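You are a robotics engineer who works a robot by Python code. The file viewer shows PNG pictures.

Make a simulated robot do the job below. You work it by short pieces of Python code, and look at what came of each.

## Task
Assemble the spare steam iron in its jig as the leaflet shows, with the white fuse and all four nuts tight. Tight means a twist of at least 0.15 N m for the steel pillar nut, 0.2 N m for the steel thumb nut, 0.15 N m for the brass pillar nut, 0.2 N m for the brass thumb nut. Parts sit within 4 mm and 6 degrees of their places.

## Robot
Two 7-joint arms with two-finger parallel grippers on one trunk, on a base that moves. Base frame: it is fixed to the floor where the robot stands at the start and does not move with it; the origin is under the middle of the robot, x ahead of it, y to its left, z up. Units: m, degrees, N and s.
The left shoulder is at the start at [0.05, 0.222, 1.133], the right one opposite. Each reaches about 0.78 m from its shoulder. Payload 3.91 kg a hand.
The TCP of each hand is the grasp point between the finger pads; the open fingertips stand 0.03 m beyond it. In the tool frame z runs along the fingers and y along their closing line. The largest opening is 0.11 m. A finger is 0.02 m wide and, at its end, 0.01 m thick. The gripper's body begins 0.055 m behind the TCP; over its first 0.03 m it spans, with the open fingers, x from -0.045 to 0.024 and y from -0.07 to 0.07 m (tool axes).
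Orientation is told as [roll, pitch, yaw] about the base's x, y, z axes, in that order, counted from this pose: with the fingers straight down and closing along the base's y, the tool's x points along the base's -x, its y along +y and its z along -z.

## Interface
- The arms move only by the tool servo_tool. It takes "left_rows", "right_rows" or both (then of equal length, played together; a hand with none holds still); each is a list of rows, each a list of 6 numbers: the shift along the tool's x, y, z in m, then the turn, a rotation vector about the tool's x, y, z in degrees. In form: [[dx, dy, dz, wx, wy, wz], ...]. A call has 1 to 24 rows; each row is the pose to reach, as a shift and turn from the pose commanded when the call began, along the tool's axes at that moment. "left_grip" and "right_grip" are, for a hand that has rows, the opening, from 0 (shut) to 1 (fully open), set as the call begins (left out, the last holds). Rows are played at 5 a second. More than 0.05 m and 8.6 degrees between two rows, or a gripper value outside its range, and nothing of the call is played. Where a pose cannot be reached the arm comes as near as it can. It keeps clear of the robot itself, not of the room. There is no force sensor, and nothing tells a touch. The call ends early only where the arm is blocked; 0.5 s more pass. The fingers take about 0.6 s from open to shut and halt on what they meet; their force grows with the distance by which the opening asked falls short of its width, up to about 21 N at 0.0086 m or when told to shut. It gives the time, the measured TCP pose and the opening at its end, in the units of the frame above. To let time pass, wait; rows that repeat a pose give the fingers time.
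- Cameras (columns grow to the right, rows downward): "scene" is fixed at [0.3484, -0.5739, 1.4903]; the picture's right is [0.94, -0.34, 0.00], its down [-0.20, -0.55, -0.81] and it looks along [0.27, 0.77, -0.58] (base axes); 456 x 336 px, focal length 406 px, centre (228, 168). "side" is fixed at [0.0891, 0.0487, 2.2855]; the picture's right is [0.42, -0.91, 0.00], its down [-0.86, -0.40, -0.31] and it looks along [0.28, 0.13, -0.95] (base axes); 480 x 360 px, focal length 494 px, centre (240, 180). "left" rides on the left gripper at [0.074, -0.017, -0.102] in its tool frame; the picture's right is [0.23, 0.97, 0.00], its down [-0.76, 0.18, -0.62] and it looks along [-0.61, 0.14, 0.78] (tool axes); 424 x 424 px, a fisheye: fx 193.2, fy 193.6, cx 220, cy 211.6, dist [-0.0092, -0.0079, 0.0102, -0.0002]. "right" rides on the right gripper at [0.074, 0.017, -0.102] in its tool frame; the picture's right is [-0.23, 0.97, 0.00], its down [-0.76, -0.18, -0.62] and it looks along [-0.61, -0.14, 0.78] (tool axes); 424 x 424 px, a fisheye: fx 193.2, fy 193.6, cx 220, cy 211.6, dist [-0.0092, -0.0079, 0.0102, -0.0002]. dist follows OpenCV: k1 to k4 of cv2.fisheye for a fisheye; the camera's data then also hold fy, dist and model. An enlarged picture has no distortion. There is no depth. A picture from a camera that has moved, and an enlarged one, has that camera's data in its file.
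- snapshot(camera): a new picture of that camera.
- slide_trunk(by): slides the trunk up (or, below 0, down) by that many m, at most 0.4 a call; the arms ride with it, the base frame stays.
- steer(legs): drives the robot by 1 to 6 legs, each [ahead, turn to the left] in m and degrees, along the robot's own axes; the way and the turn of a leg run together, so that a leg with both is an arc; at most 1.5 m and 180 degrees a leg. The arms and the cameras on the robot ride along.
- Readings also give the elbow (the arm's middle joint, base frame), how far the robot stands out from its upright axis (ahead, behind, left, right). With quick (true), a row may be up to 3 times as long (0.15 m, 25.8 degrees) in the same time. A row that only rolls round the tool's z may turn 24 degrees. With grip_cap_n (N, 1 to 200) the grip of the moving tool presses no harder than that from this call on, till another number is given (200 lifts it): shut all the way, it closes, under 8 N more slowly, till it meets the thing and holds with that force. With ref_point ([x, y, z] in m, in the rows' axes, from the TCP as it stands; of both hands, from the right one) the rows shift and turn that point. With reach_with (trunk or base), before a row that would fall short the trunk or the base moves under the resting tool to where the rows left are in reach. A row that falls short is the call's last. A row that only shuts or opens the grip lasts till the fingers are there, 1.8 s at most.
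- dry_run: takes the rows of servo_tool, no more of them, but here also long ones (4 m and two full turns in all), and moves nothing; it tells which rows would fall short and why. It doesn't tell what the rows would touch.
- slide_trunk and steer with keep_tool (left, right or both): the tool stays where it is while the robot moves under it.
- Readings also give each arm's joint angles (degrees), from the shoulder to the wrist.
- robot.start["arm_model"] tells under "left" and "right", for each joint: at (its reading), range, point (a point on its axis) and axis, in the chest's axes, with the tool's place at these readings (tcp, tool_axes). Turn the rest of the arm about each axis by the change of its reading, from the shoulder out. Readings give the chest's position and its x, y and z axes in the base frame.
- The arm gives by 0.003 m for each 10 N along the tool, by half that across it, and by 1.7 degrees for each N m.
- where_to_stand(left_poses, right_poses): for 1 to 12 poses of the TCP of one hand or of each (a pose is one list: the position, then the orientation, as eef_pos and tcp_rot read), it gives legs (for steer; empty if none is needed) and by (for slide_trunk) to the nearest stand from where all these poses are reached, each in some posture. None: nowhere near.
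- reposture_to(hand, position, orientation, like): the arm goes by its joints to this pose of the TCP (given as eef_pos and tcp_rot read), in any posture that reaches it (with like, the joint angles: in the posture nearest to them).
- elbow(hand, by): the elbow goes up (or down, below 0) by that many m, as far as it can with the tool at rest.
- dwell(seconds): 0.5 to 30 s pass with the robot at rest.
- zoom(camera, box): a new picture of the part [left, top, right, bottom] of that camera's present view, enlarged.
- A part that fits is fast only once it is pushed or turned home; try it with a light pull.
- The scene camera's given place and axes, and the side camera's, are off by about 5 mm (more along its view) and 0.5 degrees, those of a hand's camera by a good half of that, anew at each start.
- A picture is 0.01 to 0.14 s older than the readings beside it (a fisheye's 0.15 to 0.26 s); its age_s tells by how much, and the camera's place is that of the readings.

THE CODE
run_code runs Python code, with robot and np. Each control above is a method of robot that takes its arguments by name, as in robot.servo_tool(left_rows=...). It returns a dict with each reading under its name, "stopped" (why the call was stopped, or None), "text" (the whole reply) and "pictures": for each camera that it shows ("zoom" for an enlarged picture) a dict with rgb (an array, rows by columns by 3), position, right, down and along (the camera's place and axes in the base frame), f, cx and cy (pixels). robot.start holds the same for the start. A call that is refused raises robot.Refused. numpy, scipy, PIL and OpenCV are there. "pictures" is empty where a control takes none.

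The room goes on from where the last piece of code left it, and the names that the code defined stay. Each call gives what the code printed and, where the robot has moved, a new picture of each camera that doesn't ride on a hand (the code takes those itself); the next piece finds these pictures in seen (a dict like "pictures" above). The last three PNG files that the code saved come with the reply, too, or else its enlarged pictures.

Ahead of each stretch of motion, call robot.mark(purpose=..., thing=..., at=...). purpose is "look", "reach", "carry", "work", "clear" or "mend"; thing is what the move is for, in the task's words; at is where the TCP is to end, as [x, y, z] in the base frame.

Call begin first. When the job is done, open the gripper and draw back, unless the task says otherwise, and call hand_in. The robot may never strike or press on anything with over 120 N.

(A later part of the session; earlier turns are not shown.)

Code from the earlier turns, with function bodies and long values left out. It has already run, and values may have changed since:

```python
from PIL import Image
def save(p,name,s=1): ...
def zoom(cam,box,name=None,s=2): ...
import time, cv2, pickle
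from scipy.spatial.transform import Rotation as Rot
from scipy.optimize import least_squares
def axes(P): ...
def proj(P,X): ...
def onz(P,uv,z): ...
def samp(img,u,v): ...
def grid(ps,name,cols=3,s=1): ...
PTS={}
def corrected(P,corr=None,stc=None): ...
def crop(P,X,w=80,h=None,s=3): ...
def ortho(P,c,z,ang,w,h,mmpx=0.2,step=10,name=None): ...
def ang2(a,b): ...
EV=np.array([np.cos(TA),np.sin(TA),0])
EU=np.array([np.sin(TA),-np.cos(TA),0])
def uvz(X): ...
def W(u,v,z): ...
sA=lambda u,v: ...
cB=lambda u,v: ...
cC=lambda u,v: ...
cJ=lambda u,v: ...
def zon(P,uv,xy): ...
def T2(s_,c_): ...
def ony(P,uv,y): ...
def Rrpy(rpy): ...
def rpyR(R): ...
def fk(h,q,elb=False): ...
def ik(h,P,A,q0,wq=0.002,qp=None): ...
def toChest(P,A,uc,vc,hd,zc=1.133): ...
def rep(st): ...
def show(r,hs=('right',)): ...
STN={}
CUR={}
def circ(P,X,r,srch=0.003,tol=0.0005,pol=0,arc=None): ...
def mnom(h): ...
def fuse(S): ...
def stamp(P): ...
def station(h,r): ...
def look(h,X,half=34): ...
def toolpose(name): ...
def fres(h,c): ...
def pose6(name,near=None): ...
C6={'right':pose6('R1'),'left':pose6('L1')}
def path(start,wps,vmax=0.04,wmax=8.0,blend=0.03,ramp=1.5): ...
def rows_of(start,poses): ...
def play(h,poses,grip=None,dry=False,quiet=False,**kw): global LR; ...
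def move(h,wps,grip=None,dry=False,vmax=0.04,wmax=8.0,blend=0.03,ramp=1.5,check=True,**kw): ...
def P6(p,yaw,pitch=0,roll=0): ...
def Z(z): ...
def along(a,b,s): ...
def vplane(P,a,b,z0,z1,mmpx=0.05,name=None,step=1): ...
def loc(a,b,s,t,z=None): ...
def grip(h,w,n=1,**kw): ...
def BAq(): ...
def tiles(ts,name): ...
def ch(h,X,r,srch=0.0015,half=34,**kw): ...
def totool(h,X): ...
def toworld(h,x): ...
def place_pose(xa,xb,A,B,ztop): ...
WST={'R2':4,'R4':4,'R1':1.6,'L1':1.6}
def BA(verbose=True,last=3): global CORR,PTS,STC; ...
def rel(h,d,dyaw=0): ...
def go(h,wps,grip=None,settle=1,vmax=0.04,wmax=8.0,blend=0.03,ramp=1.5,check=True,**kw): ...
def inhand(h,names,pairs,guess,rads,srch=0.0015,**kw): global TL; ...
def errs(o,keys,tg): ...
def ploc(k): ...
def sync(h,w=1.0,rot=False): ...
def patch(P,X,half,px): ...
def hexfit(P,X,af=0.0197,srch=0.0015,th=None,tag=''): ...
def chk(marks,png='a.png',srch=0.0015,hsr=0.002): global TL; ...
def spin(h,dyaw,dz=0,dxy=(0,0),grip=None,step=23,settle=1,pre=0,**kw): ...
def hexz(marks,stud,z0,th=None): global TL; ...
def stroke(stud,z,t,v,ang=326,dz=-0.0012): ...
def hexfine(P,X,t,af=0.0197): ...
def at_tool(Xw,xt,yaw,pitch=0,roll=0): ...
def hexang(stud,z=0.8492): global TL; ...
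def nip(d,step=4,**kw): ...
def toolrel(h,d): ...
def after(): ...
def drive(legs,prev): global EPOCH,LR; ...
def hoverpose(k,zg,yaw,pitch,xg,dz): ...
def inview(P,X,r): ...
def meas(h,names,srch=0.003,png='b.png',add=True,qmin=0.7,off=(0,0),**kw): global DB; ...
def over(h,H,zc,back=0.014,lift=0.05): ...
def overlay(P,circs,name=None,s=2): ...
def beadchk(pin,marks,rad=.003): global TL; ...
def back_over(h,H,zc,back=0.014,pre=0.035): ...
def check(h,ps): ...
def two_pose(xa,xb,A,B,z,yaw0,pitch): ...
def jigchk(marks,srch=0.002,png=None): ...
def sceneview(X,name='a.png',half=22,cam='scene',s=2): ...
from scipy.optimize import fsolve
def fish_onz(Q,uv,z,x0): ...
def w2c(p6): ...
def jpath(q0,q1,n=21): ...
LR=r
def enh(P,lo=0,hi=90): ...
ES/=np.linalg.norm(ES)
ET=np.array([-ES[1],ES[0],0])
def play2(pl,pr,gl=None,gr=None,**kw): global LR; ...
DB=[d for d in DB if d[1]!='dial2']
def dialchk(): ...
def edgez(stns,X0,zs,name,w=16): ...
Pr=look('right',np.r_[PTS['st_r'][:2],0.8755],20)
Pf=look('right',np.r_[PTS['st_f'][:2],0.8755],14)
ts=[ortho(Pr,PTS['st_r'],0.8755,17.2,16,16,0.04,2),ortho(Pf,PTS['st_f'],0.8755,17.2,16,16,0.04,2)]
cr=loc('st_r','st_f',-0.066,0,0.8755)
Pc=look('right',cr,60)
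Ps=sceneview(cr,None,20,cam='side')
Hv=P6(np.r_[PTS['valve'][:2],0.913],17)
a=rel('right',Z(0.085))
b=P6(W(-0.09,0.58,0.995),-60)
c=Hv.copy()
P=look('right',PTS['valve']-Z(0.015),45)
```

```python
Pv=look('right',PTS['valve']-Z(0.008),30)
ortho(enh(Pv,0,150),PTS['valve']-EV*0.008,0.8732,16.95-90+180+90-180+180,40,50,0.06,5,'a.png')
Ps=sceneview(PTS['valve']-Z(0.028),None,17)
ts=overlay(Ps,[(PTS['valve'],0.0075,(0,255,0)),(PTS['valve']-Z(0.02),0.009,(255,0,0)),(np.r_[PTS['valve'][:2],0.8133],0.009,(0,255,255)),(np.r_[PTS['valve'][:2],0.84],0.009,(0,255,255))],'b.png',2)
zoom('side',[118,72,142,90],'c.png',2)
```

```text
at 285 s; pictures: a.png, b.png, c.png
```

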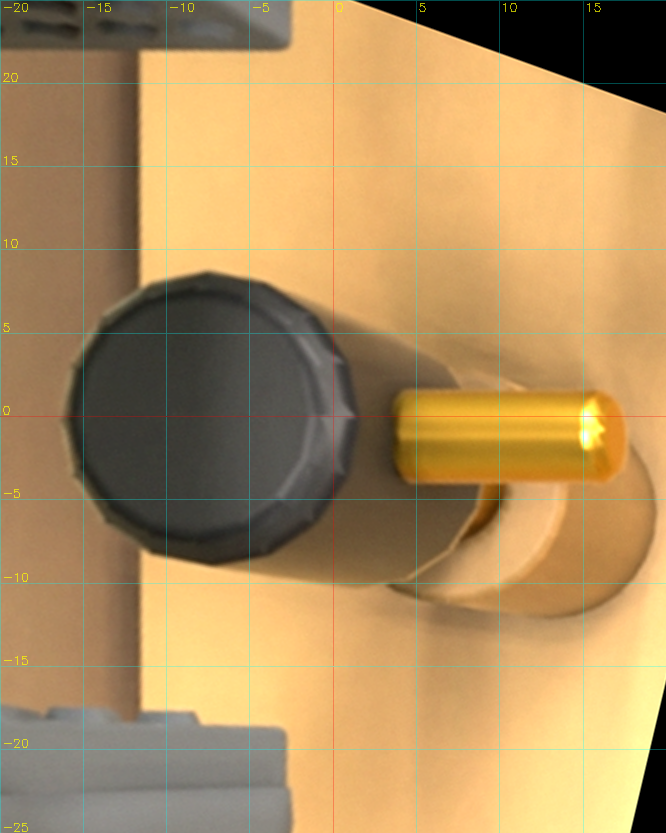

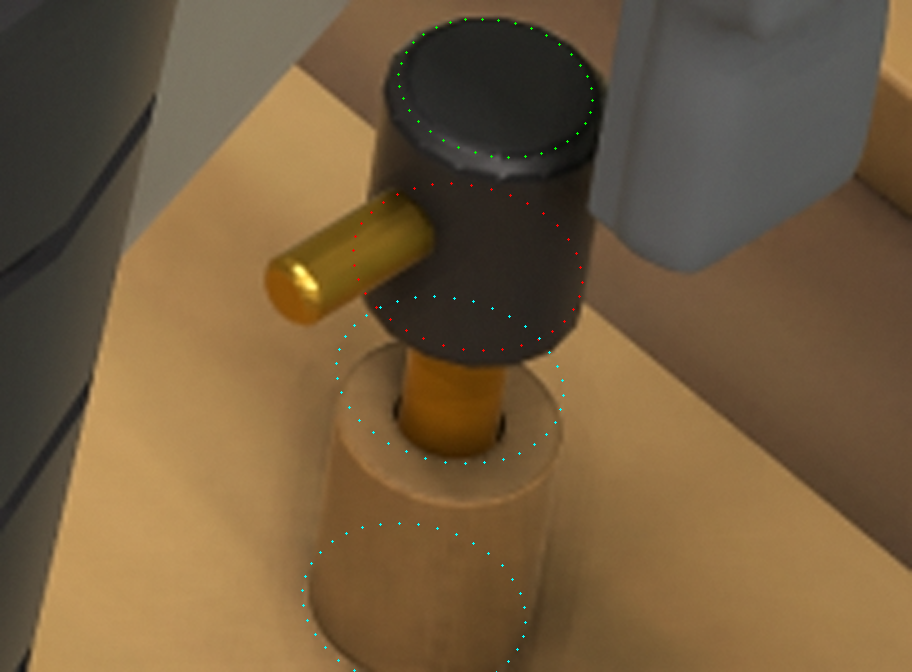

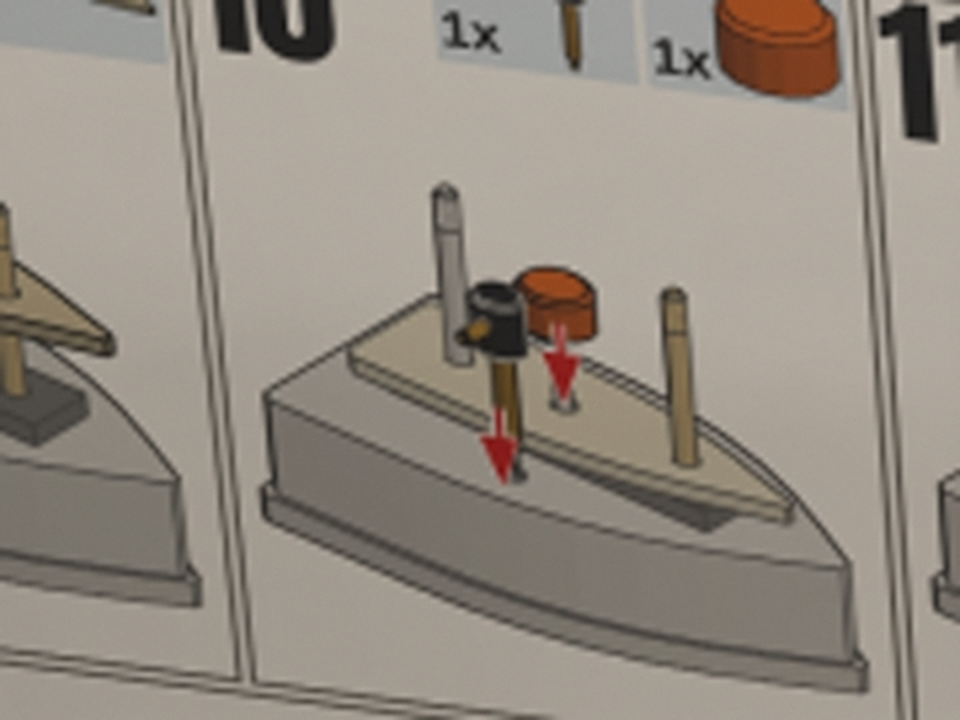

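```python
Xv=PTS['valve']-EV*0.0004; xv=totool('right',Xv); print(xv*1000)
r=go('right',[toolrel('right',[xv[0],xv[1],xv[2]-0.015])],settle=0,vmax=0.012,quiet=True)
r=grip('right',0.0,1); station('right',r); WST[CUR['right']]=3
v=jigchk(['sp1','sp2','tn_b','A_nr','A_fr'],0.004,png=None)
X0=toworld('right',[0,0,0.015]); print(X0)
Pv=look('right',X0-Z(0.008),30)
ortho(enh(Pv,0,150),X0,X0[2],v[5]+180,50,30,0.06,5,'a.png')
```

```text
[3.91493815e-02 6.25659537e-02 4.14704707e+01]
t 286.4 stopped None base [0.14, 0.1149, 42.7] chest [0.139, 0.1132, 1.1444]
  right [0.6982, -0.0624, 0.8874] [0.1, 0.1, 16.6] gap 0.0164 q [90.3, 101.9, -103.0, 107.1, -93.7, 77.8, -148.2]
sp1 d [0.4  0.18] r 4.52 q 1.0 
sp2 d [ 0.48 -0.24] r 4.54 q 0.9 
tn_b d [ 0.24 -0.07] r 4.23 q 1.0 
A_nr d [ 0.35 -0.29] r 3.1 q 0.99 
A_fr d [ 0.54 -0.09] r 3.24 q 1.0 
pose [ 0.6982 -0.0632  0.8871  0.0997  0.0333 16.6721] true-cmd [-2.21 -0.11  0.57  0.1   0.03 -0.33]
[ 0.69819721 -0.06319337  0.87210311]
at 286 s; pictures: scene, side, a.png
```

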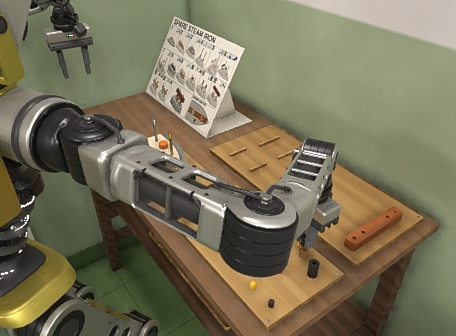

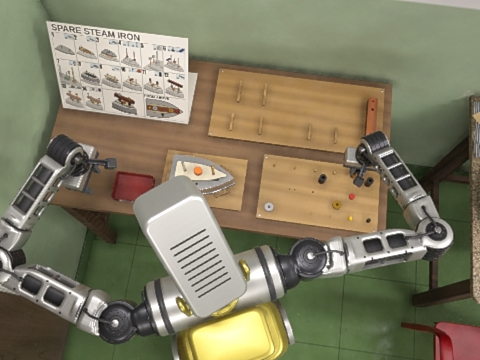

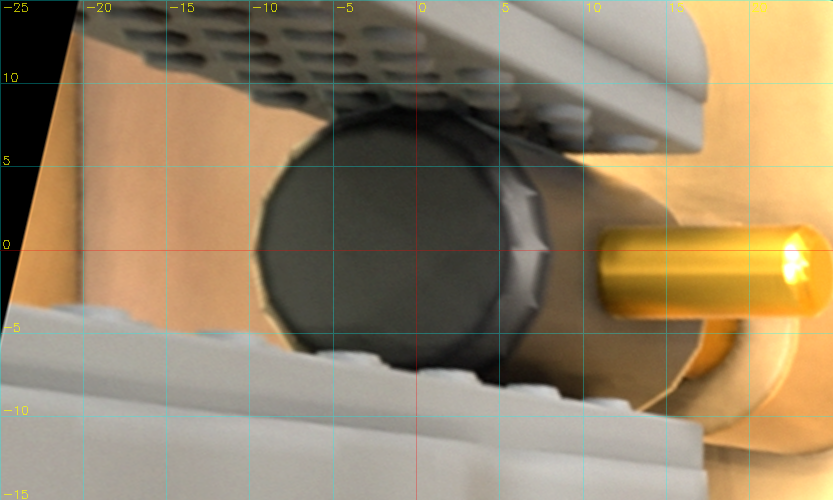

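```python
robot.mark(purpose='carry',thing='steam valve',at=[float(x) for x in np.r_[PTS['q_near'][:2],0.912]])
r=go('right',[rel('right',Z(0.062))],settle=2,vmax=0.015); WST[CUR['right']]=3
v=jigchk(['sp1','sp2','tn_b','A_nr','A_fr'],0.004,png=None)
XV=np.array([-0.0006,0,0.014])
cs=[(toworld('right',XV+[0,0,dz]),rr,c) for dz,rr,c in[(0.022,0.009,(0,255,0)),(0.060,0.004,(255,0,0)),(0.070,0.0025,(0,255,255))]]
Pv=look('right',toworld('right',XV+[0,0,0.045]),24); overlay(Pv,cs,'a.png',2)
Ps=sceneview(toworld('right',XV+[0,0,0.045]),None,18); overlay(Ps,cs,'b.png',2)
```

```text
t 288.1 stopped None base [0.14, 0.1149, 42.7] chest [0.1391, 0.1132, 1.1444]
  right [0.698, -0.0635, 0.9488] [0.2, 0.2, 16.6] gap 0.0164 q [92.9, 103.2, -93.3, 108.4, -90.6, 89.8, -148.6]
sp1 d [-0.44  0.52] r 4.56 q 1.0 
sp2 d [-0.4   0.25] r 4.59 q 0.85 
tn_b d [-0.57  0.33] r 4.17 q 1.0 
A_nr d [-0.52  0.12] r 3.14 q 1.0 
A_fr d [-0.6   0.26] r 3.19 q 1.0 
pose [ 0.6989 -0.0636  0.9488  0.1021  0.0934 16.6524] true-cmd [-1.51 -0.54  0.27  0.1   0.09 -0.35]
at 288 s; pictures: scene, side, a.png, b.png
```

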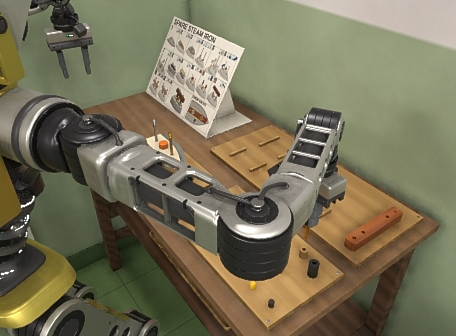

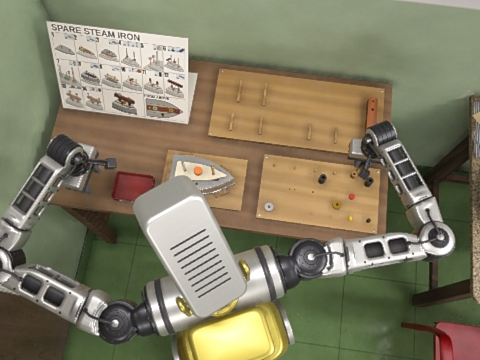

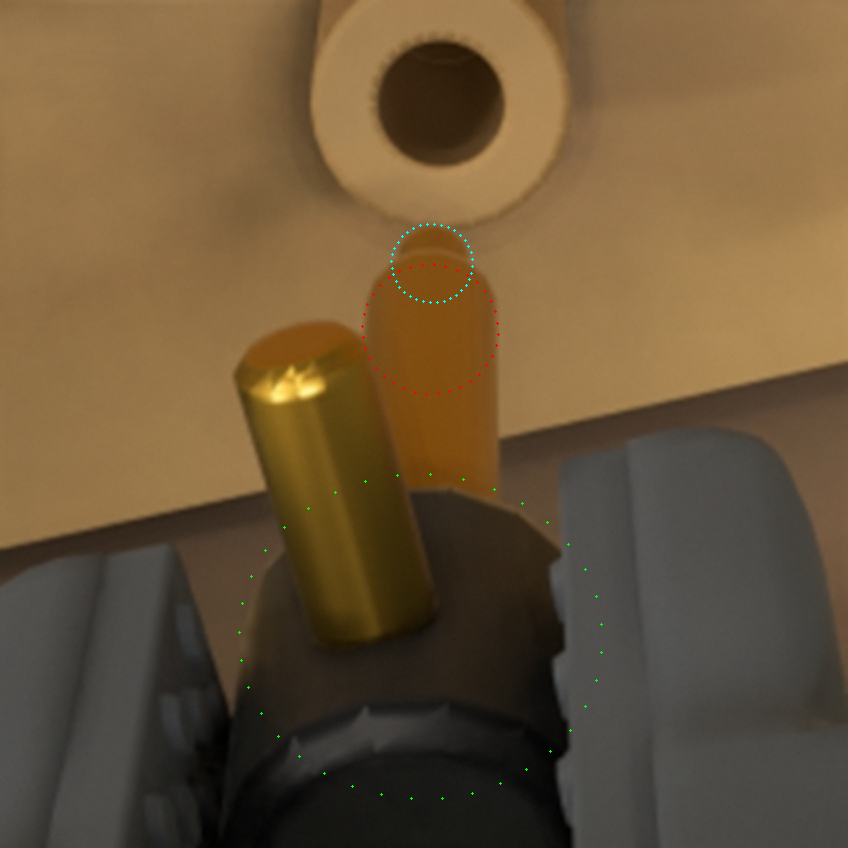

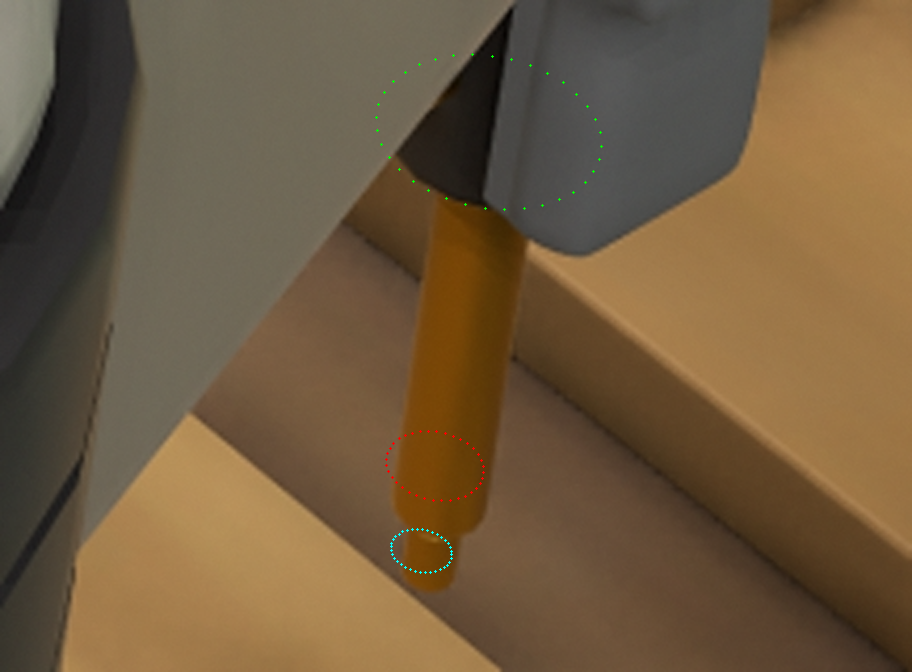

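```python
XVt=np.array([-0.0019,0,0.0865]); XVh=np.array([-0.0011,0,0.036]); ax_=(XVt-XVh)/np.linalg.norm(XVt-XVh)
pv=fsolve(lambda p:(Rrpy([0,p[0],17.2])@ax_)@EV,[0])[0]; print(pv,PTS['q_near'],PTS['vh'])
Tq=np.r_[(PTS['q_near'][:2]*2+PTS['vh'][:2])/3,0.8675]
Hs=at_tool(Tq,XVt,17.6,pv); Hs[:3]-=[0.0015,0.0012,0]
a=P6(W(0.2,0.63,0.99),17.2,pv); c=Hs.copy(); c[2]=0.99
r=go('right',[a,c,Hs],settle=2,blend=[0.05,0.02])
save(STN[CUR['right']]['B'],'b.png',2); WST[CUR['right']]=3
v=jigchk(['vh','top_s','top_b','A_nl','tn_s'],0.003,png='a.png')
cs=[(toworld('right',XVt-[-0.00015,0,0.0085]),0.004,(255,0,0)),(toworld('right',XVt),0.002,(0,255,255)),(PTS['vh'],0.0046,(0,255,0))]
Pv=look('right',toworld('right',XVt),20); overlay(Pv,cs,'c.png',2)
print((toworld('right',XVt)-Tq)*1000,(toworld('right',XVh)-Tq)*1000,PTS['vh'])
```

```text
0.9075799973406046 [0.45678916 0.36081367 0.83585901] [0.45709597 0.36175534 0.85979619]
t 291.7 stopped None base [0.14, 0.1149, 42.7] chest [0.1393, 0.1133, 1.1493]
  right [0.4571, 0.3623, 0.9544] [0.2, 0.7, 17.0] gap 0.0164 q [93.8, 21.9, -95.1, 101.9, -86.7, 85.3, -74.5]
vh d [-0.78  0.74] r 4.48 q 0.94 
top_s d [-0.63  0.7 ] r 2.97 q 1.0 
top_b d [ 0.32 -1.53] r 2.95 q 0.38 NO
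A_nl d [-0.31  0.94] r 3.06 q 1.0 
tn_s d [-0.35  1.08] r 4.02 q 1.0 
pose [ 0.4578  0.3615  0.9551  0.1835  0.6292 17.0062] true-cmd [ 2.93  1.76  1.07  0.18 -0.28 -0.59]
[1.75087248 0.9460358  1.07304602] [ 1.56350849  0.71956646 51.57852697] [0.4570138  0.36179589 0.85956333]
at 292 s; pictures: scene, side, b.png, a.png, c.png
```

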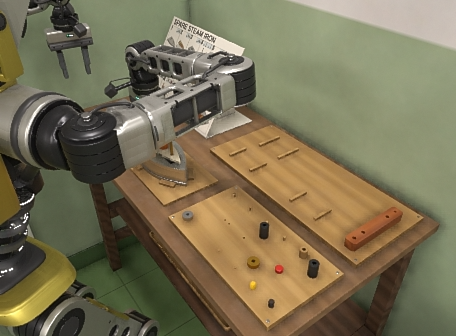

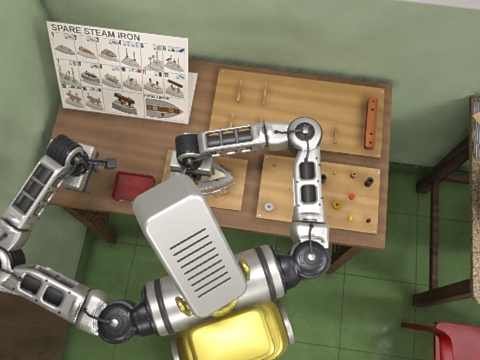

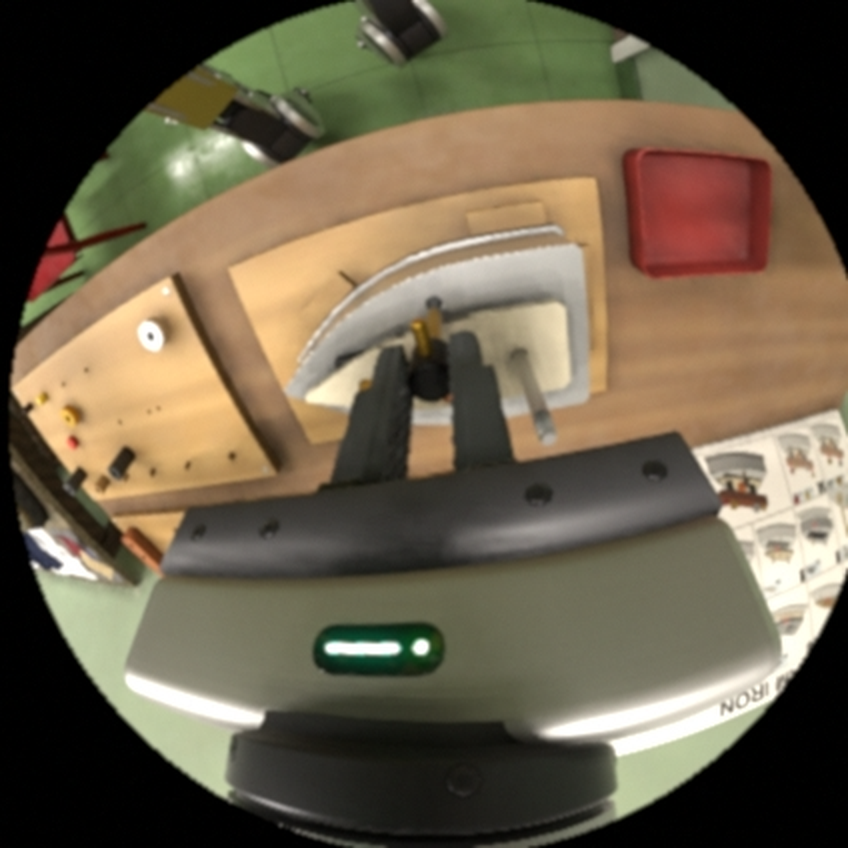

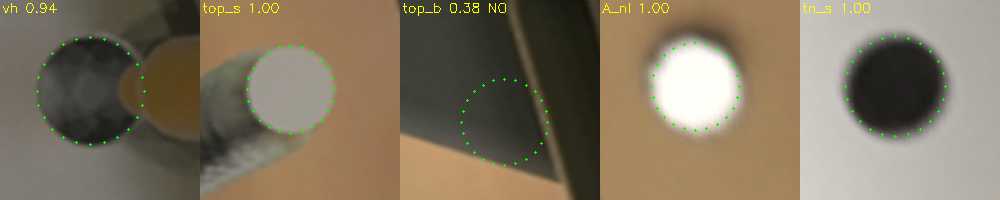

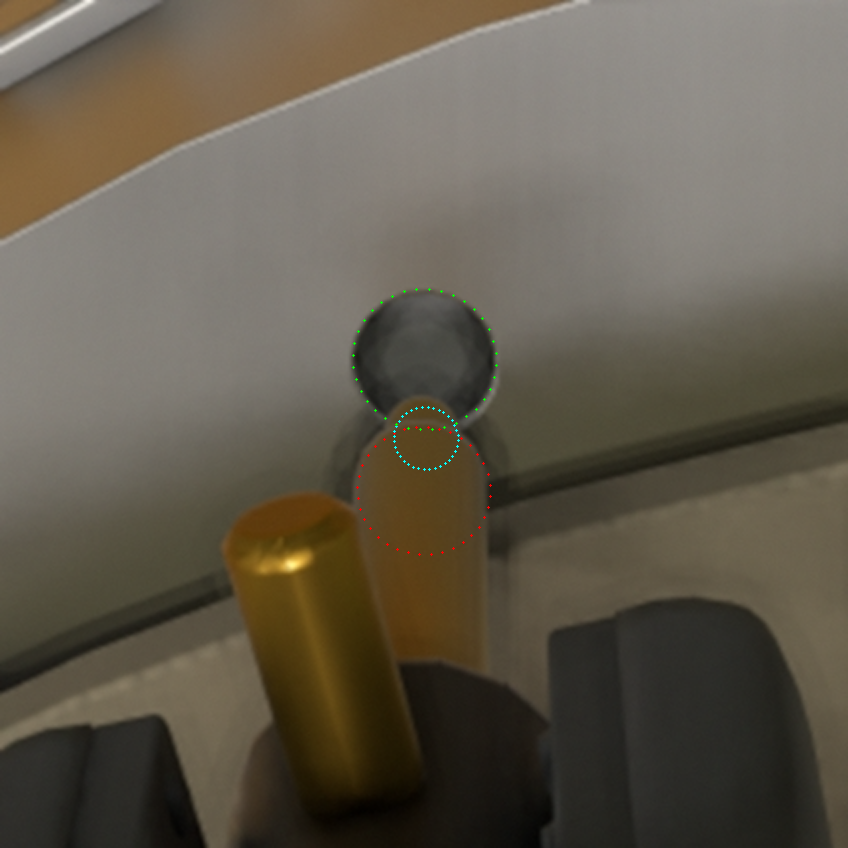

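```python
XVt=np.array([-0.0016,-0.00015,0.0865]); XVh=np.array([-0.0009,-0.0001,0.036])
tip=toworld('right',XVt); d=np.r_[(Tq-tip)[:2]+[0,0.0002],0]; print(d)
r=go('right',[rel('right',d+Z(-0.005)),rel('right',d+Z(0.8395-tip[2]))],settle=2,vmax=0.006,blend=0.002)
def valvechk():
    WST[CUR['right']]=3
    v=jigchk(['top_s','A_nl','tn_s'],0.003,png=None)
    cs=[(toworld('right',XVt+(XVh-XVt)*(toworld('right',XVt)[2]-0.8596)/-0.0505),0.004,(255,0,0)),(toworld('right',XVh),0.0088,(0,255,255)),(PTS['vh'],0.0046,(0,255,0))]
    Pv=look('right',PTS['vh']+Z(0.012),24); overlay(Pv,cs,'c.png',2)
    print('tip-q',((toworld('right',XVt)-PTS['q_near'])*1000).round(2),'head-q',((toworld('right',XVh)-PTS['q_near'])*1000).round(2))
valvechk()
```

```text
[-0.00150787 -0.00051486  0.        ]
t 293.6 stopped None base [0.14, 0.1149, 42.7] chest [0.1393, 0.1131, 1.1512]
  right [0.4552, 0.3612, 0.9246] [0.2, 0.8, 17.1] gap 0.0164 q [91.4, 21.4, -98.2, 101.7, -89.7, 81.8, -74.1]
top_s d [-1.39 -3.09] r 3.26 q 0.35 NO
A_nl d [-0.2  -0.05] r 3.06 q 1.0 
tn_s d [-0.21  0.2 ] r 4.03 q 1.0 
pose [ 0.4557  0.3611  0.9245  0.1529  0.7008 17.1487] true-cmd [ 2.3   1.8  -0.47  0.15 -0.21 -0.45]
tip-q [-0.62  0.48  2.1 ] head-q [-0.67  0.37 52.6 ]
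at 294 s; pictures: scene, side, c.png
```

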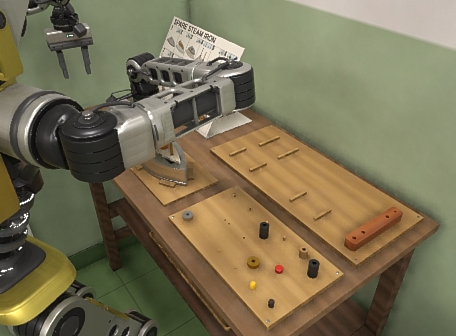

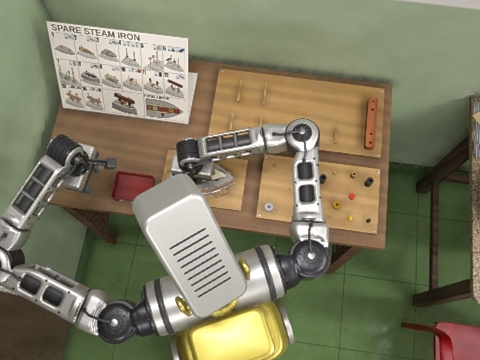

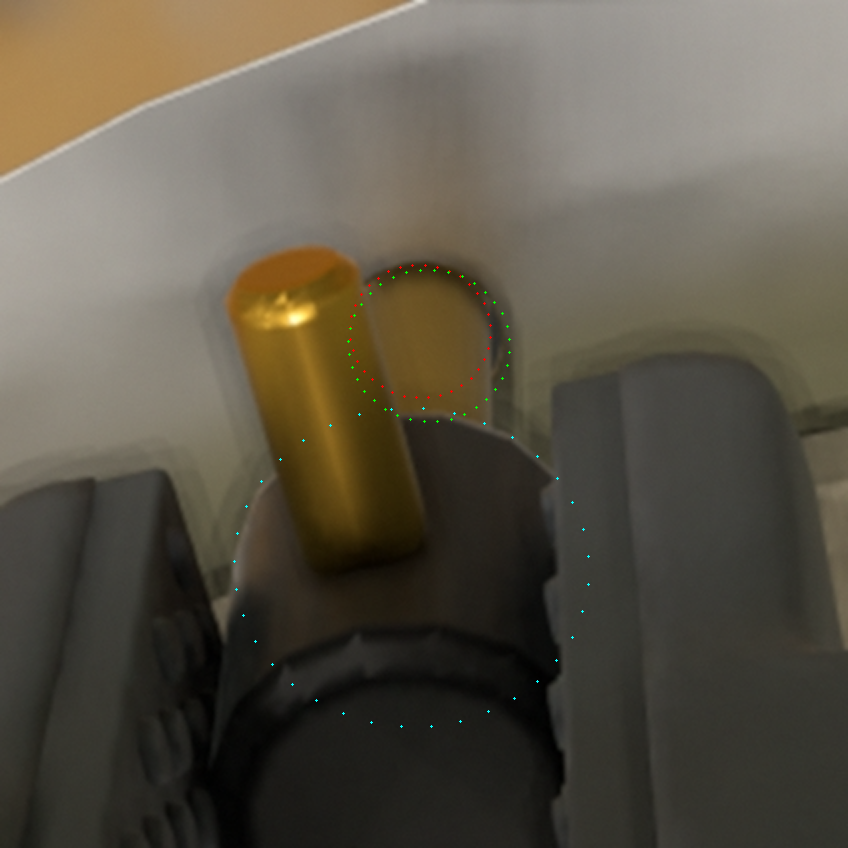

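```python
z0=LR['right_eef_pos'][2]
r=go('right',[rel('right',np.array([0.0003,-0.0002,-0.008]))],settle=0,vmax=0.003)
dz=z0-r['right_eef_pos'][2]; print('sank',dz)
if dz>0.006:
    robot.mark(purpose='work',thing='steam valve',at=[float(x) for x in rel('right',Z(-0.0026))[:3]])
    r=go('right',[rel('right',Z(-0.0075))],settle=2,vmax=0.003)
else: station('right',r)
valvechk()
```

```text
t 294.7 stopped None base [0.14, 0.1149, 42.7] chest [0.139, 0.1127, 1.1514]
  right [0.4548, 0.3604, 0.9221] [0.2, 0.6, 17.0] gap 0.0164 q [91.0, 21.3, -98.5, 101.6, -90.2, 81.6, -74.1]
sank 0.0024999999999999467
top_s d [ 2.95 -0.26] r 3.05 q 0.46 NO
A_nl d [-0.59  0.84] r 3.05 q 1.0 
tn_s d [-0.75  1.06] r 4.01 q 1.0 
pose [ 0.4558  0.3608  0.9222  0.1863  0.5958 17.0925] true-cmd [ 2.07  1.76  5.22  0.19 -0.31 -0.51]
tip-q [-0.4   0.33 -0.21] head-q [-0.54  0.17 50.29]
at 295 s; pictures: scene, side, c.png
```

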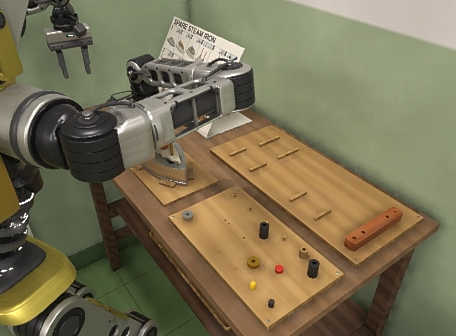

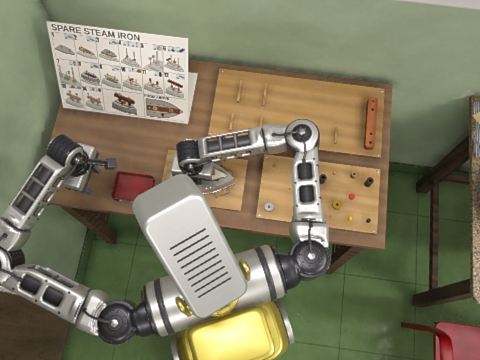

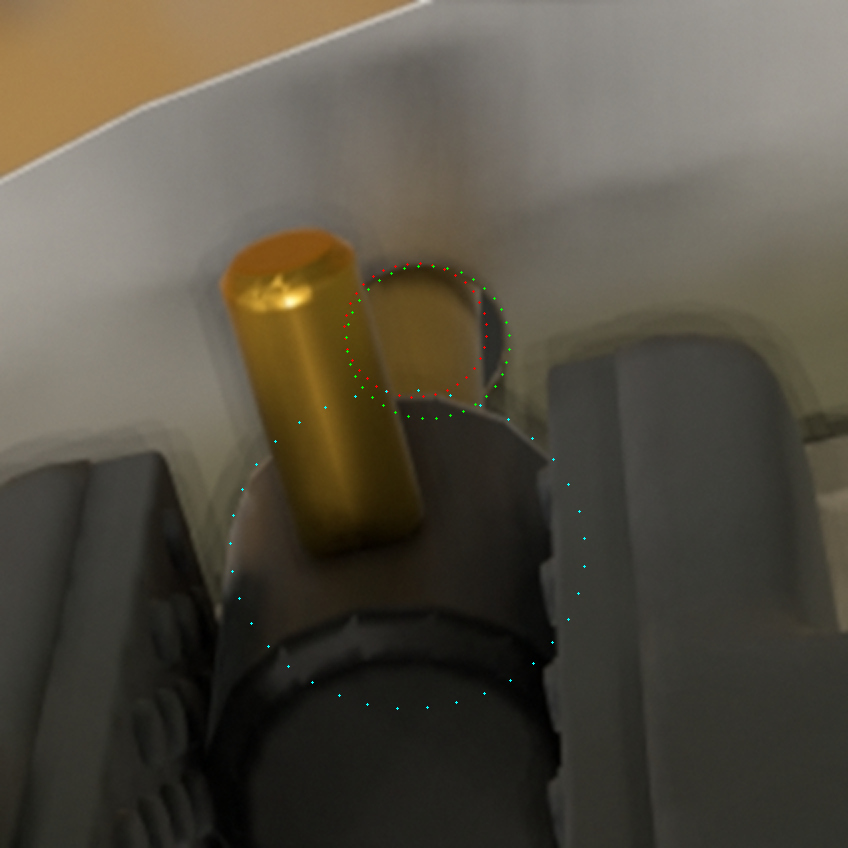

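```python
robot.mark(purpose='work',thing='steam valve',at=[float(x) for x in np.r_[PTS['q_near'][:2],0.914]])
r=play('right',[rel('right',Z(0.003)+EV*0.0002),rel('right',Z(0.003)+EV*0.0007+EU*0.0002),rel('right',Z(0.002)+EV*0.0008+EU*0.0002),rel('right',Z(0.002)+EV*0.0008+EU*0.0002)]); station('right',r)
valvechk()
```

```text
t 295.6 stopped None base [0.14, 0.1149, 42.7] chest [0.1391, 0.113, 1.1512]
  right [0.4553, 0.3602, 0.9221] [0.3, 0.9, 17.1] gap 0.0164 q [90.9, 21.6, -98.4, 101.7, -90.1, 81.4, -74.3]
top_s d [ 3.12 -2.08] r 3.05 q 0.36 NO
A_nl d [ 0.18 -1.46] r 3.08 q 1.0 
tn_s d [ 0.35 -1.41] r 4.06 q 1.0 
pose [ 0.4559  0.3605  0.9213  0.2674  0.7795 17.1862] true-cmd [ 1.44  1.41  2.35  0.27 -0.13 -0.41]
tip-q [-0.51  0.05 -1.09] head-q [-0.47 -0.13 49.42]
at 296 s; pictures: scene, side, c.png
```

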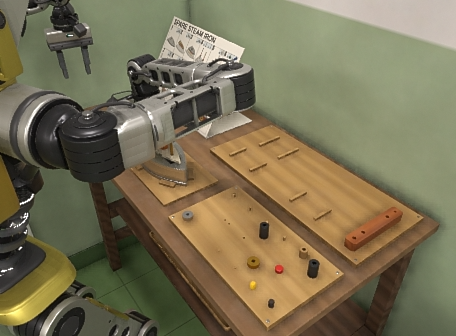

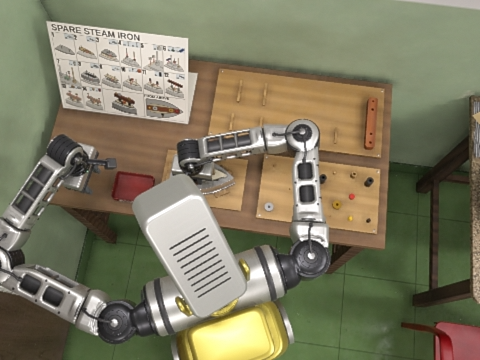

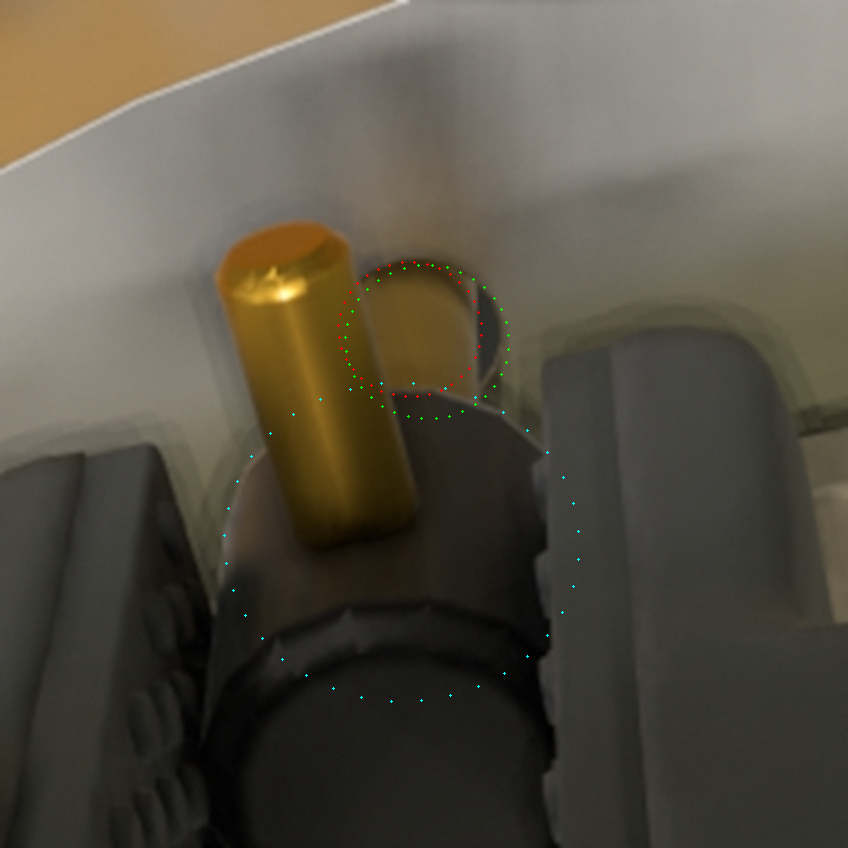

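```python
zoom('side',[110,92,140,115],'a.png',2)
P=sceneview(W(-0.49,0.80,0.87),'b.png',20)
```

```text
at 296 s; pictures: a.png, b.png
```

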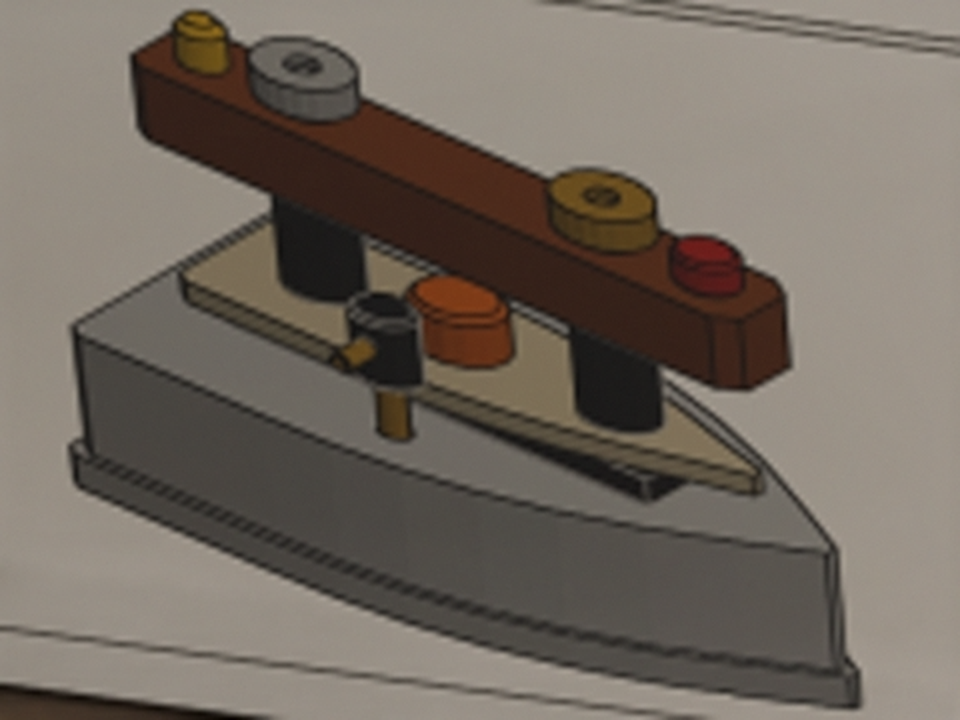

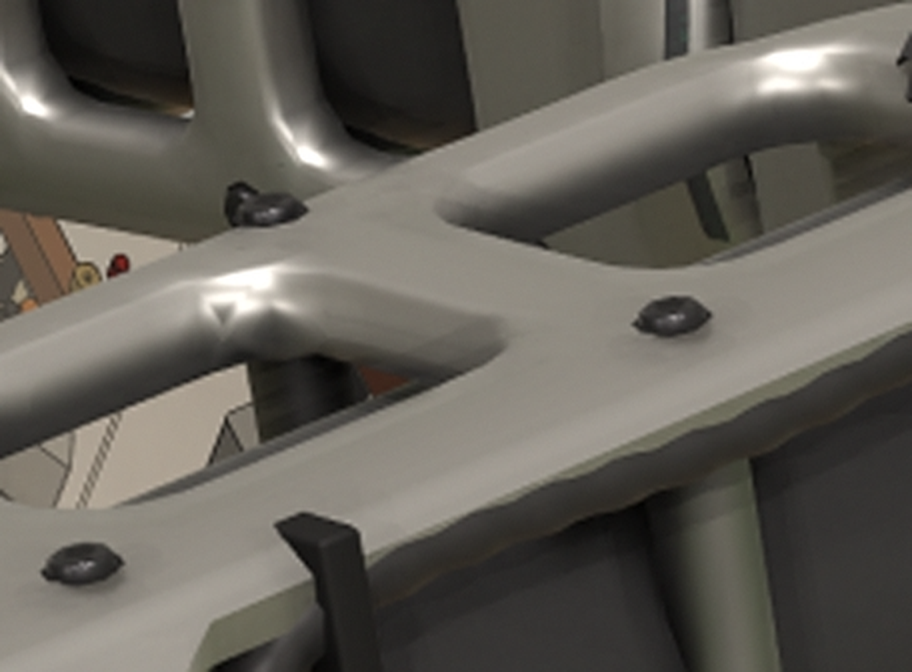

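```python
sd=BA(False); print('sd',sd['vh']*1000,sd['q_near']*1000)
print([(d[0]['st']) for d in DB if d[1]=='q_near'],[(d[0]['st']) for d in DB if d[1]=='vh'])
mid=(PTS['st_r']+PTS['st_f'])/2
def st_(X): return np.round([(X-mid)@ES*1000,(X-mid)@ET*1000,X[2]*1000],2)
for k in ['q_near','q_far','vh','shaft','q_t1','q_t2','top_s','top_b']: print(k,st_(PTS[k]))
for d in DB:
    if d[1] in('q_near','vh'): print(d[0]['st'],d[1],st_(onz(corrected(d[0]),d[2],0.8361 if d[1]=='q_near' else 0.8600)), st_(corrected(d[0])['position']))
stn=[s for s in STN if s[0]=='R' and abs(STN[s]['pos'][2]-0.9488)<0.0002][-1]; p,R=toolpose(stn); Q=corrected(Ps)
im=Ps['rgb'].astype(float); g=im[...,0]-im[...,2]*2.2
rows=[]
for y in range(128,250,4):
    l=g[y]; c=int(242-(y-110)*0.145); 
    gl=np.gradient(l); a=np.argmax(gl[c-32:c-12])+c-32; b=np.argmin(gl[c+12:c+32])+c+12
    sub=lambda i,s:i+0.5*(s[i-1]-s[i+1])/(s[i-1]-2*s[i]+s[i+1])
    rows.append((y+.5,sub(a,gl)+.5,sub(b,gl)+.5))
rows=np.array(rows)
zz=np.linspace(0.03,0.09,61); U=proj(Q,np.array([p+R@[0,0,z] for z in zz])); U1=proj(Q,np.array([p+R@[-0.001,0,z] for z in zz]))
for y,a,b in rows[::2]:
    z=np.interp(y,U[:,1],zz); x0=np.interp(y,U[:,1],U[:,0]); x1=np.interp(y,U1[:,1],U1[:,0]); print(round(z*1000,1),'x',round(-((a+b)/2-x0)/(x1-x0),2),'w',round(b-a,1))
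```

```text
sd [0.16719269 0.16934957 0.49590477] [0.08609846 0.09233748 0.29084476]
['R15', 'R18', 'R19', 'R20', 'R22', 'R23', 'R24', 'R25', 'R26', 'R27', 'R35', 'R36', 'R37', 'R38', 'R39', 'R40', 'R41', 'R42', 'R43', 'R44', 'R47', 'R48', 'R49', 'R56', 'R57', 'R58', 'R59', 'R62', 'R63', 'R67', 'R68', 'R69', 'L2'] ['R72', 'R73', 'R74', 'R83']
q_near [ -2.88 -33.09 835.86]
q_far [ -2.79  26.99 835.91]
vh [ -3.75 -32.59 859.56]
shaft [-2.8300e+00 -4.0000e-02  8.8773e+02]
q_t1 [-1.0760e+01 -1.2000e-01  8.4389e+02]
q_t2 [ 5.2200e+00 -1.4000e-01  8.4391e+02]
top_s [-4.3430e+01  2.1000e-01  9.4677e+02]
top_b [4.3550e+01 1.4000e-01 9.4682e+02]
R15 q_near [ -2.87 -32.85 836.1 ] [ 258.58    8.19 1072.49]
R18 q_near [ -2.95 -33.01 836.1 ] [  29.84   -9.64 1025.1 ]
R19 q_near [ -2.91 -33.07 836.1 ] [  31.45  -12.14 1016.08]
R20 q_near [ -2.88 -33.07 836.1 ] [  30.77  -11.22 1013.64]
R22 q_near [ -2.84 -33.09 836.1 ] [  31.99  -10.87 1010.15]
R23 q_near [ -2.94 -33.08 836.1 ] [  31.18  -11.69 1009.42]
R24 q_near [ -2.79 -33.05 836.1 ] [  31.87  -11.9  1007.86]
R25 q_near [ -2.83 -33.08 836.1 ] [  31.8   -12.24 1006.91]
R26 q_near [ -2.78 -33.15 836.1 ] [  31.93  -11.99 1006.04]
R27 q_near [ -3.02 -33.02 836.1 ] [-117.58   -1.14 1006.01]
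R35 q_near [ -2.76 -33.08 836.1 ] [ 118.15  -13.4  1024.13]
R36 q_near [ -2.67 -33.09 836.1 ] [ 117.57  -13.22 1011.81]
R37 q_near [ -2.66 -33.14 836.1 ] [ 117.7   -13.39 1009.59]
R38 q_near [ -2.7  -33.14 836.1 ] [ 118.21  -12.88 1009.  ]
R39 q_near [ -2.69 -33.12 836.1 ] [ 118.52  -12.45 1007.45]
R40 q_near [ -2.7  -33.09 836.1 ] [ 118.84  -11.78 1007.87]
R41 q_near [ -2.87 -33.1  836.1 ] [ -32.1    -6.71 1007.14]
R42 q_near [ -2.84 -33.04 836.1 ] [ 2.0270e+01 -5.2000e-01  9.9416e+02]
R43 q_near [ -2.79 -33.05 836.1 ] [ 30.57  17.87 994.38]
R44 q_near [ -2.8  -33.02 836.1 ] [ 34.22  19.8  994.1 ]
R47 q_near [ -3.25 -32.95 836.1 ] [-192.08    8.53  958.45]
R48 q_near [ -3.25 -33.01 836.1 ] [-190.66    5.19  957.68]
R49 q_near [ -3.37 -32.96 836.1 ] [-190.31    4.57  929.84]
R56 q_near [ -3.13 -32.95 836.1 ] [-187.83   21.24  960.25]
R57 q_near [ -3.28 -32.99 836.1 ] [-187.59   19.18  943.07]
R58 q_near [ -3.43 -32.95 836.1 ] [-188.19   19.37  942.99]
R59 q_near [ -3.27 -32.99 836.1 ] [-187.4    18.68  943.11]
R62 q_near [ -3.   -32.89 836.1 ] [-85.84  19.75 987.82]
R63 q_near [ -3.02 -32.96 836.1 ] [-86.75  19.84 974.12]
R67 q_near [ -2.91 -33.07 836.1 ] [-24.   -26.43 999.27]
R68 q_near [ -2.9  -33.06 836.1 ] [-22.83 -27.9  984.56]
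R69 q_near [ -2.88 -33.09 836.1 ] [-22.76 -27.62 982.71]
L2 q_near [ -3.22 -33.31 836.1 ] [-285.61 -179.05 1212.52]
R72 vh [ -3.65 -32.54 860.  ] [  58.12  -19.9  1086.59]
R73 vh [ -3.52 -32.52 860.  ] [  57.38  -19.38 1004.49]
R74 vh [ -3.51 -32.67 860.  ] [ 173.1   -65.47 1102.64]
R83 vh [ -3.77 -32.77 860.  ] [ -23.09 -103.51 1059.87]
49.7 x -1.69 w 47.7
51.5 x -1.66 w 47.5
53.3 x -1.62 w 48.5
55.1 x -1.5 w 48.1
56.9 x -1.54 w 47.2
58.8 x -1.64 w 48.5
60.6 x -1.56 w 47.8
62.4 x -1.68 w 47.6
64.3 x -1.63 w 47.5
66.1 x -1.8 w 47.9
68.0 x -1.74 w 47.8
69.8 x -1.77 w 48.0
71.7 x -1.8 w 48.1
73.5 x -1.73 w 48.1
75.4 x -1.87 w 48.0
77.3 x -1.84 w 47.4
at 296 s; pictures: none, as the robot has not moved
```

```python
robot.mark(purpose='mend',thing='steam valve',at=[float(x) for x in np.r_[PTS['q_near'][:2],0.914]])
r=go('right',[rel('right',Z(0.004)-EU*0.0002-EV*0.0001)],settle=1,vmax=0.004)
def valve2():
    WST[CUR['right']]=3
    meas('right',['A_nl','tn_s'],0.003,png=None); BAq()
    Pv=look('right',PTS['vh'],12)
    ortho(enh(Pv,20,170),PTS['vh'],0.860,-72.8+180,14,14,0.02,1,'a.png')
    v=pose6(CUR['right'],17); print(((v-C6['right'])*[1e3,1e3,1e3,1,1,1]).round(2),'tip',st_(toworld('right',[-0.0014,-0.00015,0.086])),'at cover',st_(toworld('right',[-0.0012,-0.00015,0.063])))
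valve2()
```

```text
t 296.9 stopped None base [0.14, 0.1149, 42.7] chest [0.1393, 0.113, 1.1512]
  right [0.455, 0.3613, 0.9253] [0.2, 0.9, 17.1] gap 0.0164 q [91.2, 21.5, -98.2, 101.7, -89.8, 81.8, -74.2]
A_nl d [-0.81 -0.03] r 3.07 q 1.0 
tn_s d [-0.62 -0.1 ] r 4.06 q 1.0 
[ 1.5   2.38  1.83  0.15 -0.08 -0.52] tip [ -4.01 -33.59 838.77] at cover [ -3.95 -33.45 861.77]
at 297 s; pictures: scene, side, a.png
```

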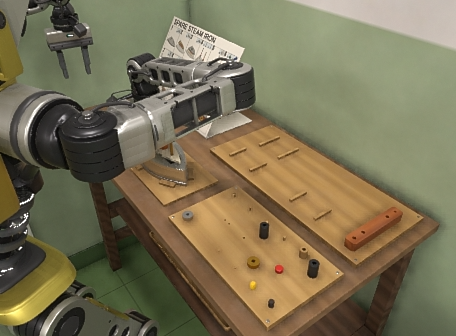

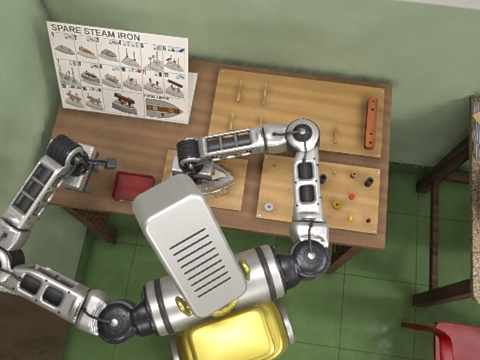

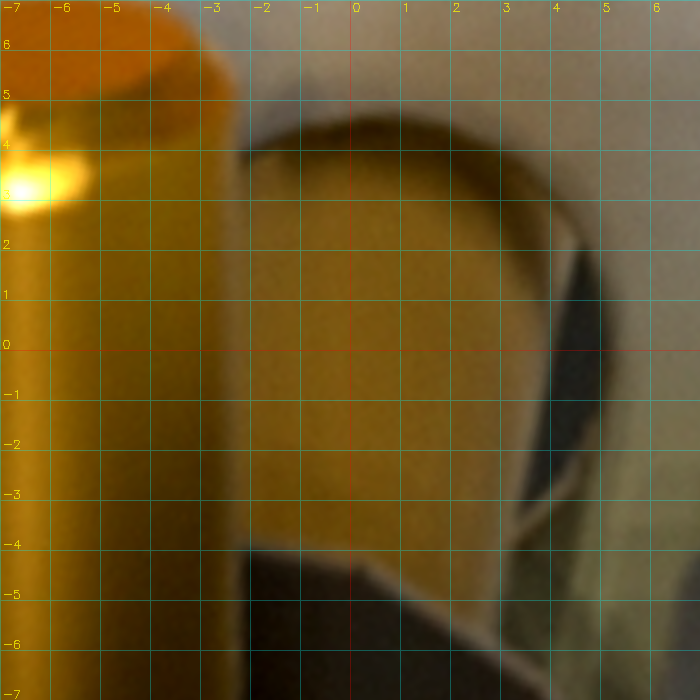

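```python
def fish_rays(Q,uv):
    K=np.array([[Q['f'],0,Q['cx']],[0,Q.get('fy',Q['f']),Q['cy']],[0,0,1.]]); n=cv2.fisheye.undistortPoints(np.array(uv,float).reshape(-1,1,2),K,np.array(Q['dist'],float)).reshape(-1,2)
    return np.c_[n,np.ones(len(n))]@axes(Q)
def relpose(sa,sb,dbg=None,maskfn=None):
    A=corrected(STN[sa]['B']); B=corrected(STN[sb]['B']); k=3
    g=lambda P:cv2.resize(cv2.cvtColor(P['rgb'],cv2.COLOR_RGB2GRAY),None,fx=k,fy=k,interpolation=cv2.INTER_CUBIC)
    ga,gb=g(A),g(B); m=np.zeros_like(ga); cv2.circle(m,(220*k,212*k),195*k,255,-1)
    cv2.fillPoly(m,[np.array([(0,280),(85,245),(155,232),(178,165),(200,150),(245,152),(265,215),(350,205),(424,250),(424,424),(0,424)])*k],0)
    p=cv2.goodFeaturesToTrack(ga,400,0.01,12,mask=m,blockSize=9)
    q,s_,e_=cv2.calcOpticalFlowPyrLK(ga,gb,p,None,winSize=(25,25),maxLevel=3)
    p=(p.reshape(-1,2)+.5)/k; q=(q.reshape(-1,2)+.5)/k; D=fish_rays(A,p); X=[]; ok=[]
    for d in D:
        at=lambda z:A['position']+d*(z-A['position'][2])/d[2]
        s,t,_=st_(at(0.865)); iron=abs(t)<50 and -85<s<100-max(0,abs(t)-5)*1.5
        x=at(0.865 if iron else 0.812); u=uvz(x); ok.append(d[2]<0 and 0.445<u[1]<0.76 and -0.5<u[0]<0.33); X.append(x)
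    ok=np.array(ok)&(s_.ravel()==1); X=np.array(X)[ok]; q=q[ok]; pa,Ra=toolpose(sa)
    def f(x):
        R=Rot.from_rotvec(np.radians(x[3:])).as_matrix(); Q=dict(A); Q['position']=pa+R@(A['position']-pa)+x[:3]/1000; Q['right'],Q['down'],Q['along']=axes(A)@R.T
        return (proj(Q,X)-q).ravel()
    s=least_squares(f,np.zeros(6),loss='cauchy',f_scale=0.12); x=s.x
    R=Rot.from_rotvec(np.radians(x[3:])).as_matrix()
    if dbg:
        im=cv2.resize(A['rgb'],None,fx=2,fy=2)
        for u,e in zip(p[ok],s.fun.reshape(-1,2)): cv2.circle(im,(int(u[0]*2),int(u[1]*2)),3,(0,255,0) if np.linalg.norm(e)<0.25 else (255,0,0),1)
        Image.fromarray(im).save(dbg)
    return pa+x[:3]/1000,R@Ra,len(X),np.median(np.abs(s.fun))
Rs=[s for s in STN if s[0]=='R'][-5:]; print(Rs)
for sb in Rs[1:]:
    p,R,n,e=relpose(Rs[2],sb,'a.png'); print(sb,n,round(e,3),'tcp',st_(p),'tip',st_(p+R@[-0.0014,-0.0002,0.086]),'cover',st_(p+R@[-0.0012,-0.0002,0.063]),rpyR(R).round(2),'cmd',st_(STN[sb]['cmd'][0]))
```

```text
['R83', 'R84', 'R85', 'R86', 'R87']
R84 103 1.345 tcp [ -3.96 -33.52 923.67] tip [ -3.71 -33.55 837.66] cover [ -3.73 -33.37 860.66] [-0.03  0.95 17.13] cmd [ -2.39 -36.81 924.94]
R85 112 0.0 tcp [ -3.18 -34.09 922.17] tip [ -3.25 -33.58 836.16] cover [ -3.18 -33.54 859.16] [ 0.19  0.6  17.09] cmd [ -2.11 -36.58 916.94]
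R86 99 2.246 tcp [ -3.68 -34.09 919.85] tip [ -3.63 -33.04 833.85] cover [ -3.59 -33.14 856.85] [ 0.1   0.23 17.16] cmd [ -1.91 -35.78 918.94]
R87 112 0.482 tcp [ -3.58 -33.68 923.68] tip [ -3.53 -33.31 837.67] cover [ -3.49 -33.23 860.67] [ 0.1   0.69 17.06] cmd [ -2.11 -35.88 922.94]
at 297 s; pictures: a.png
```

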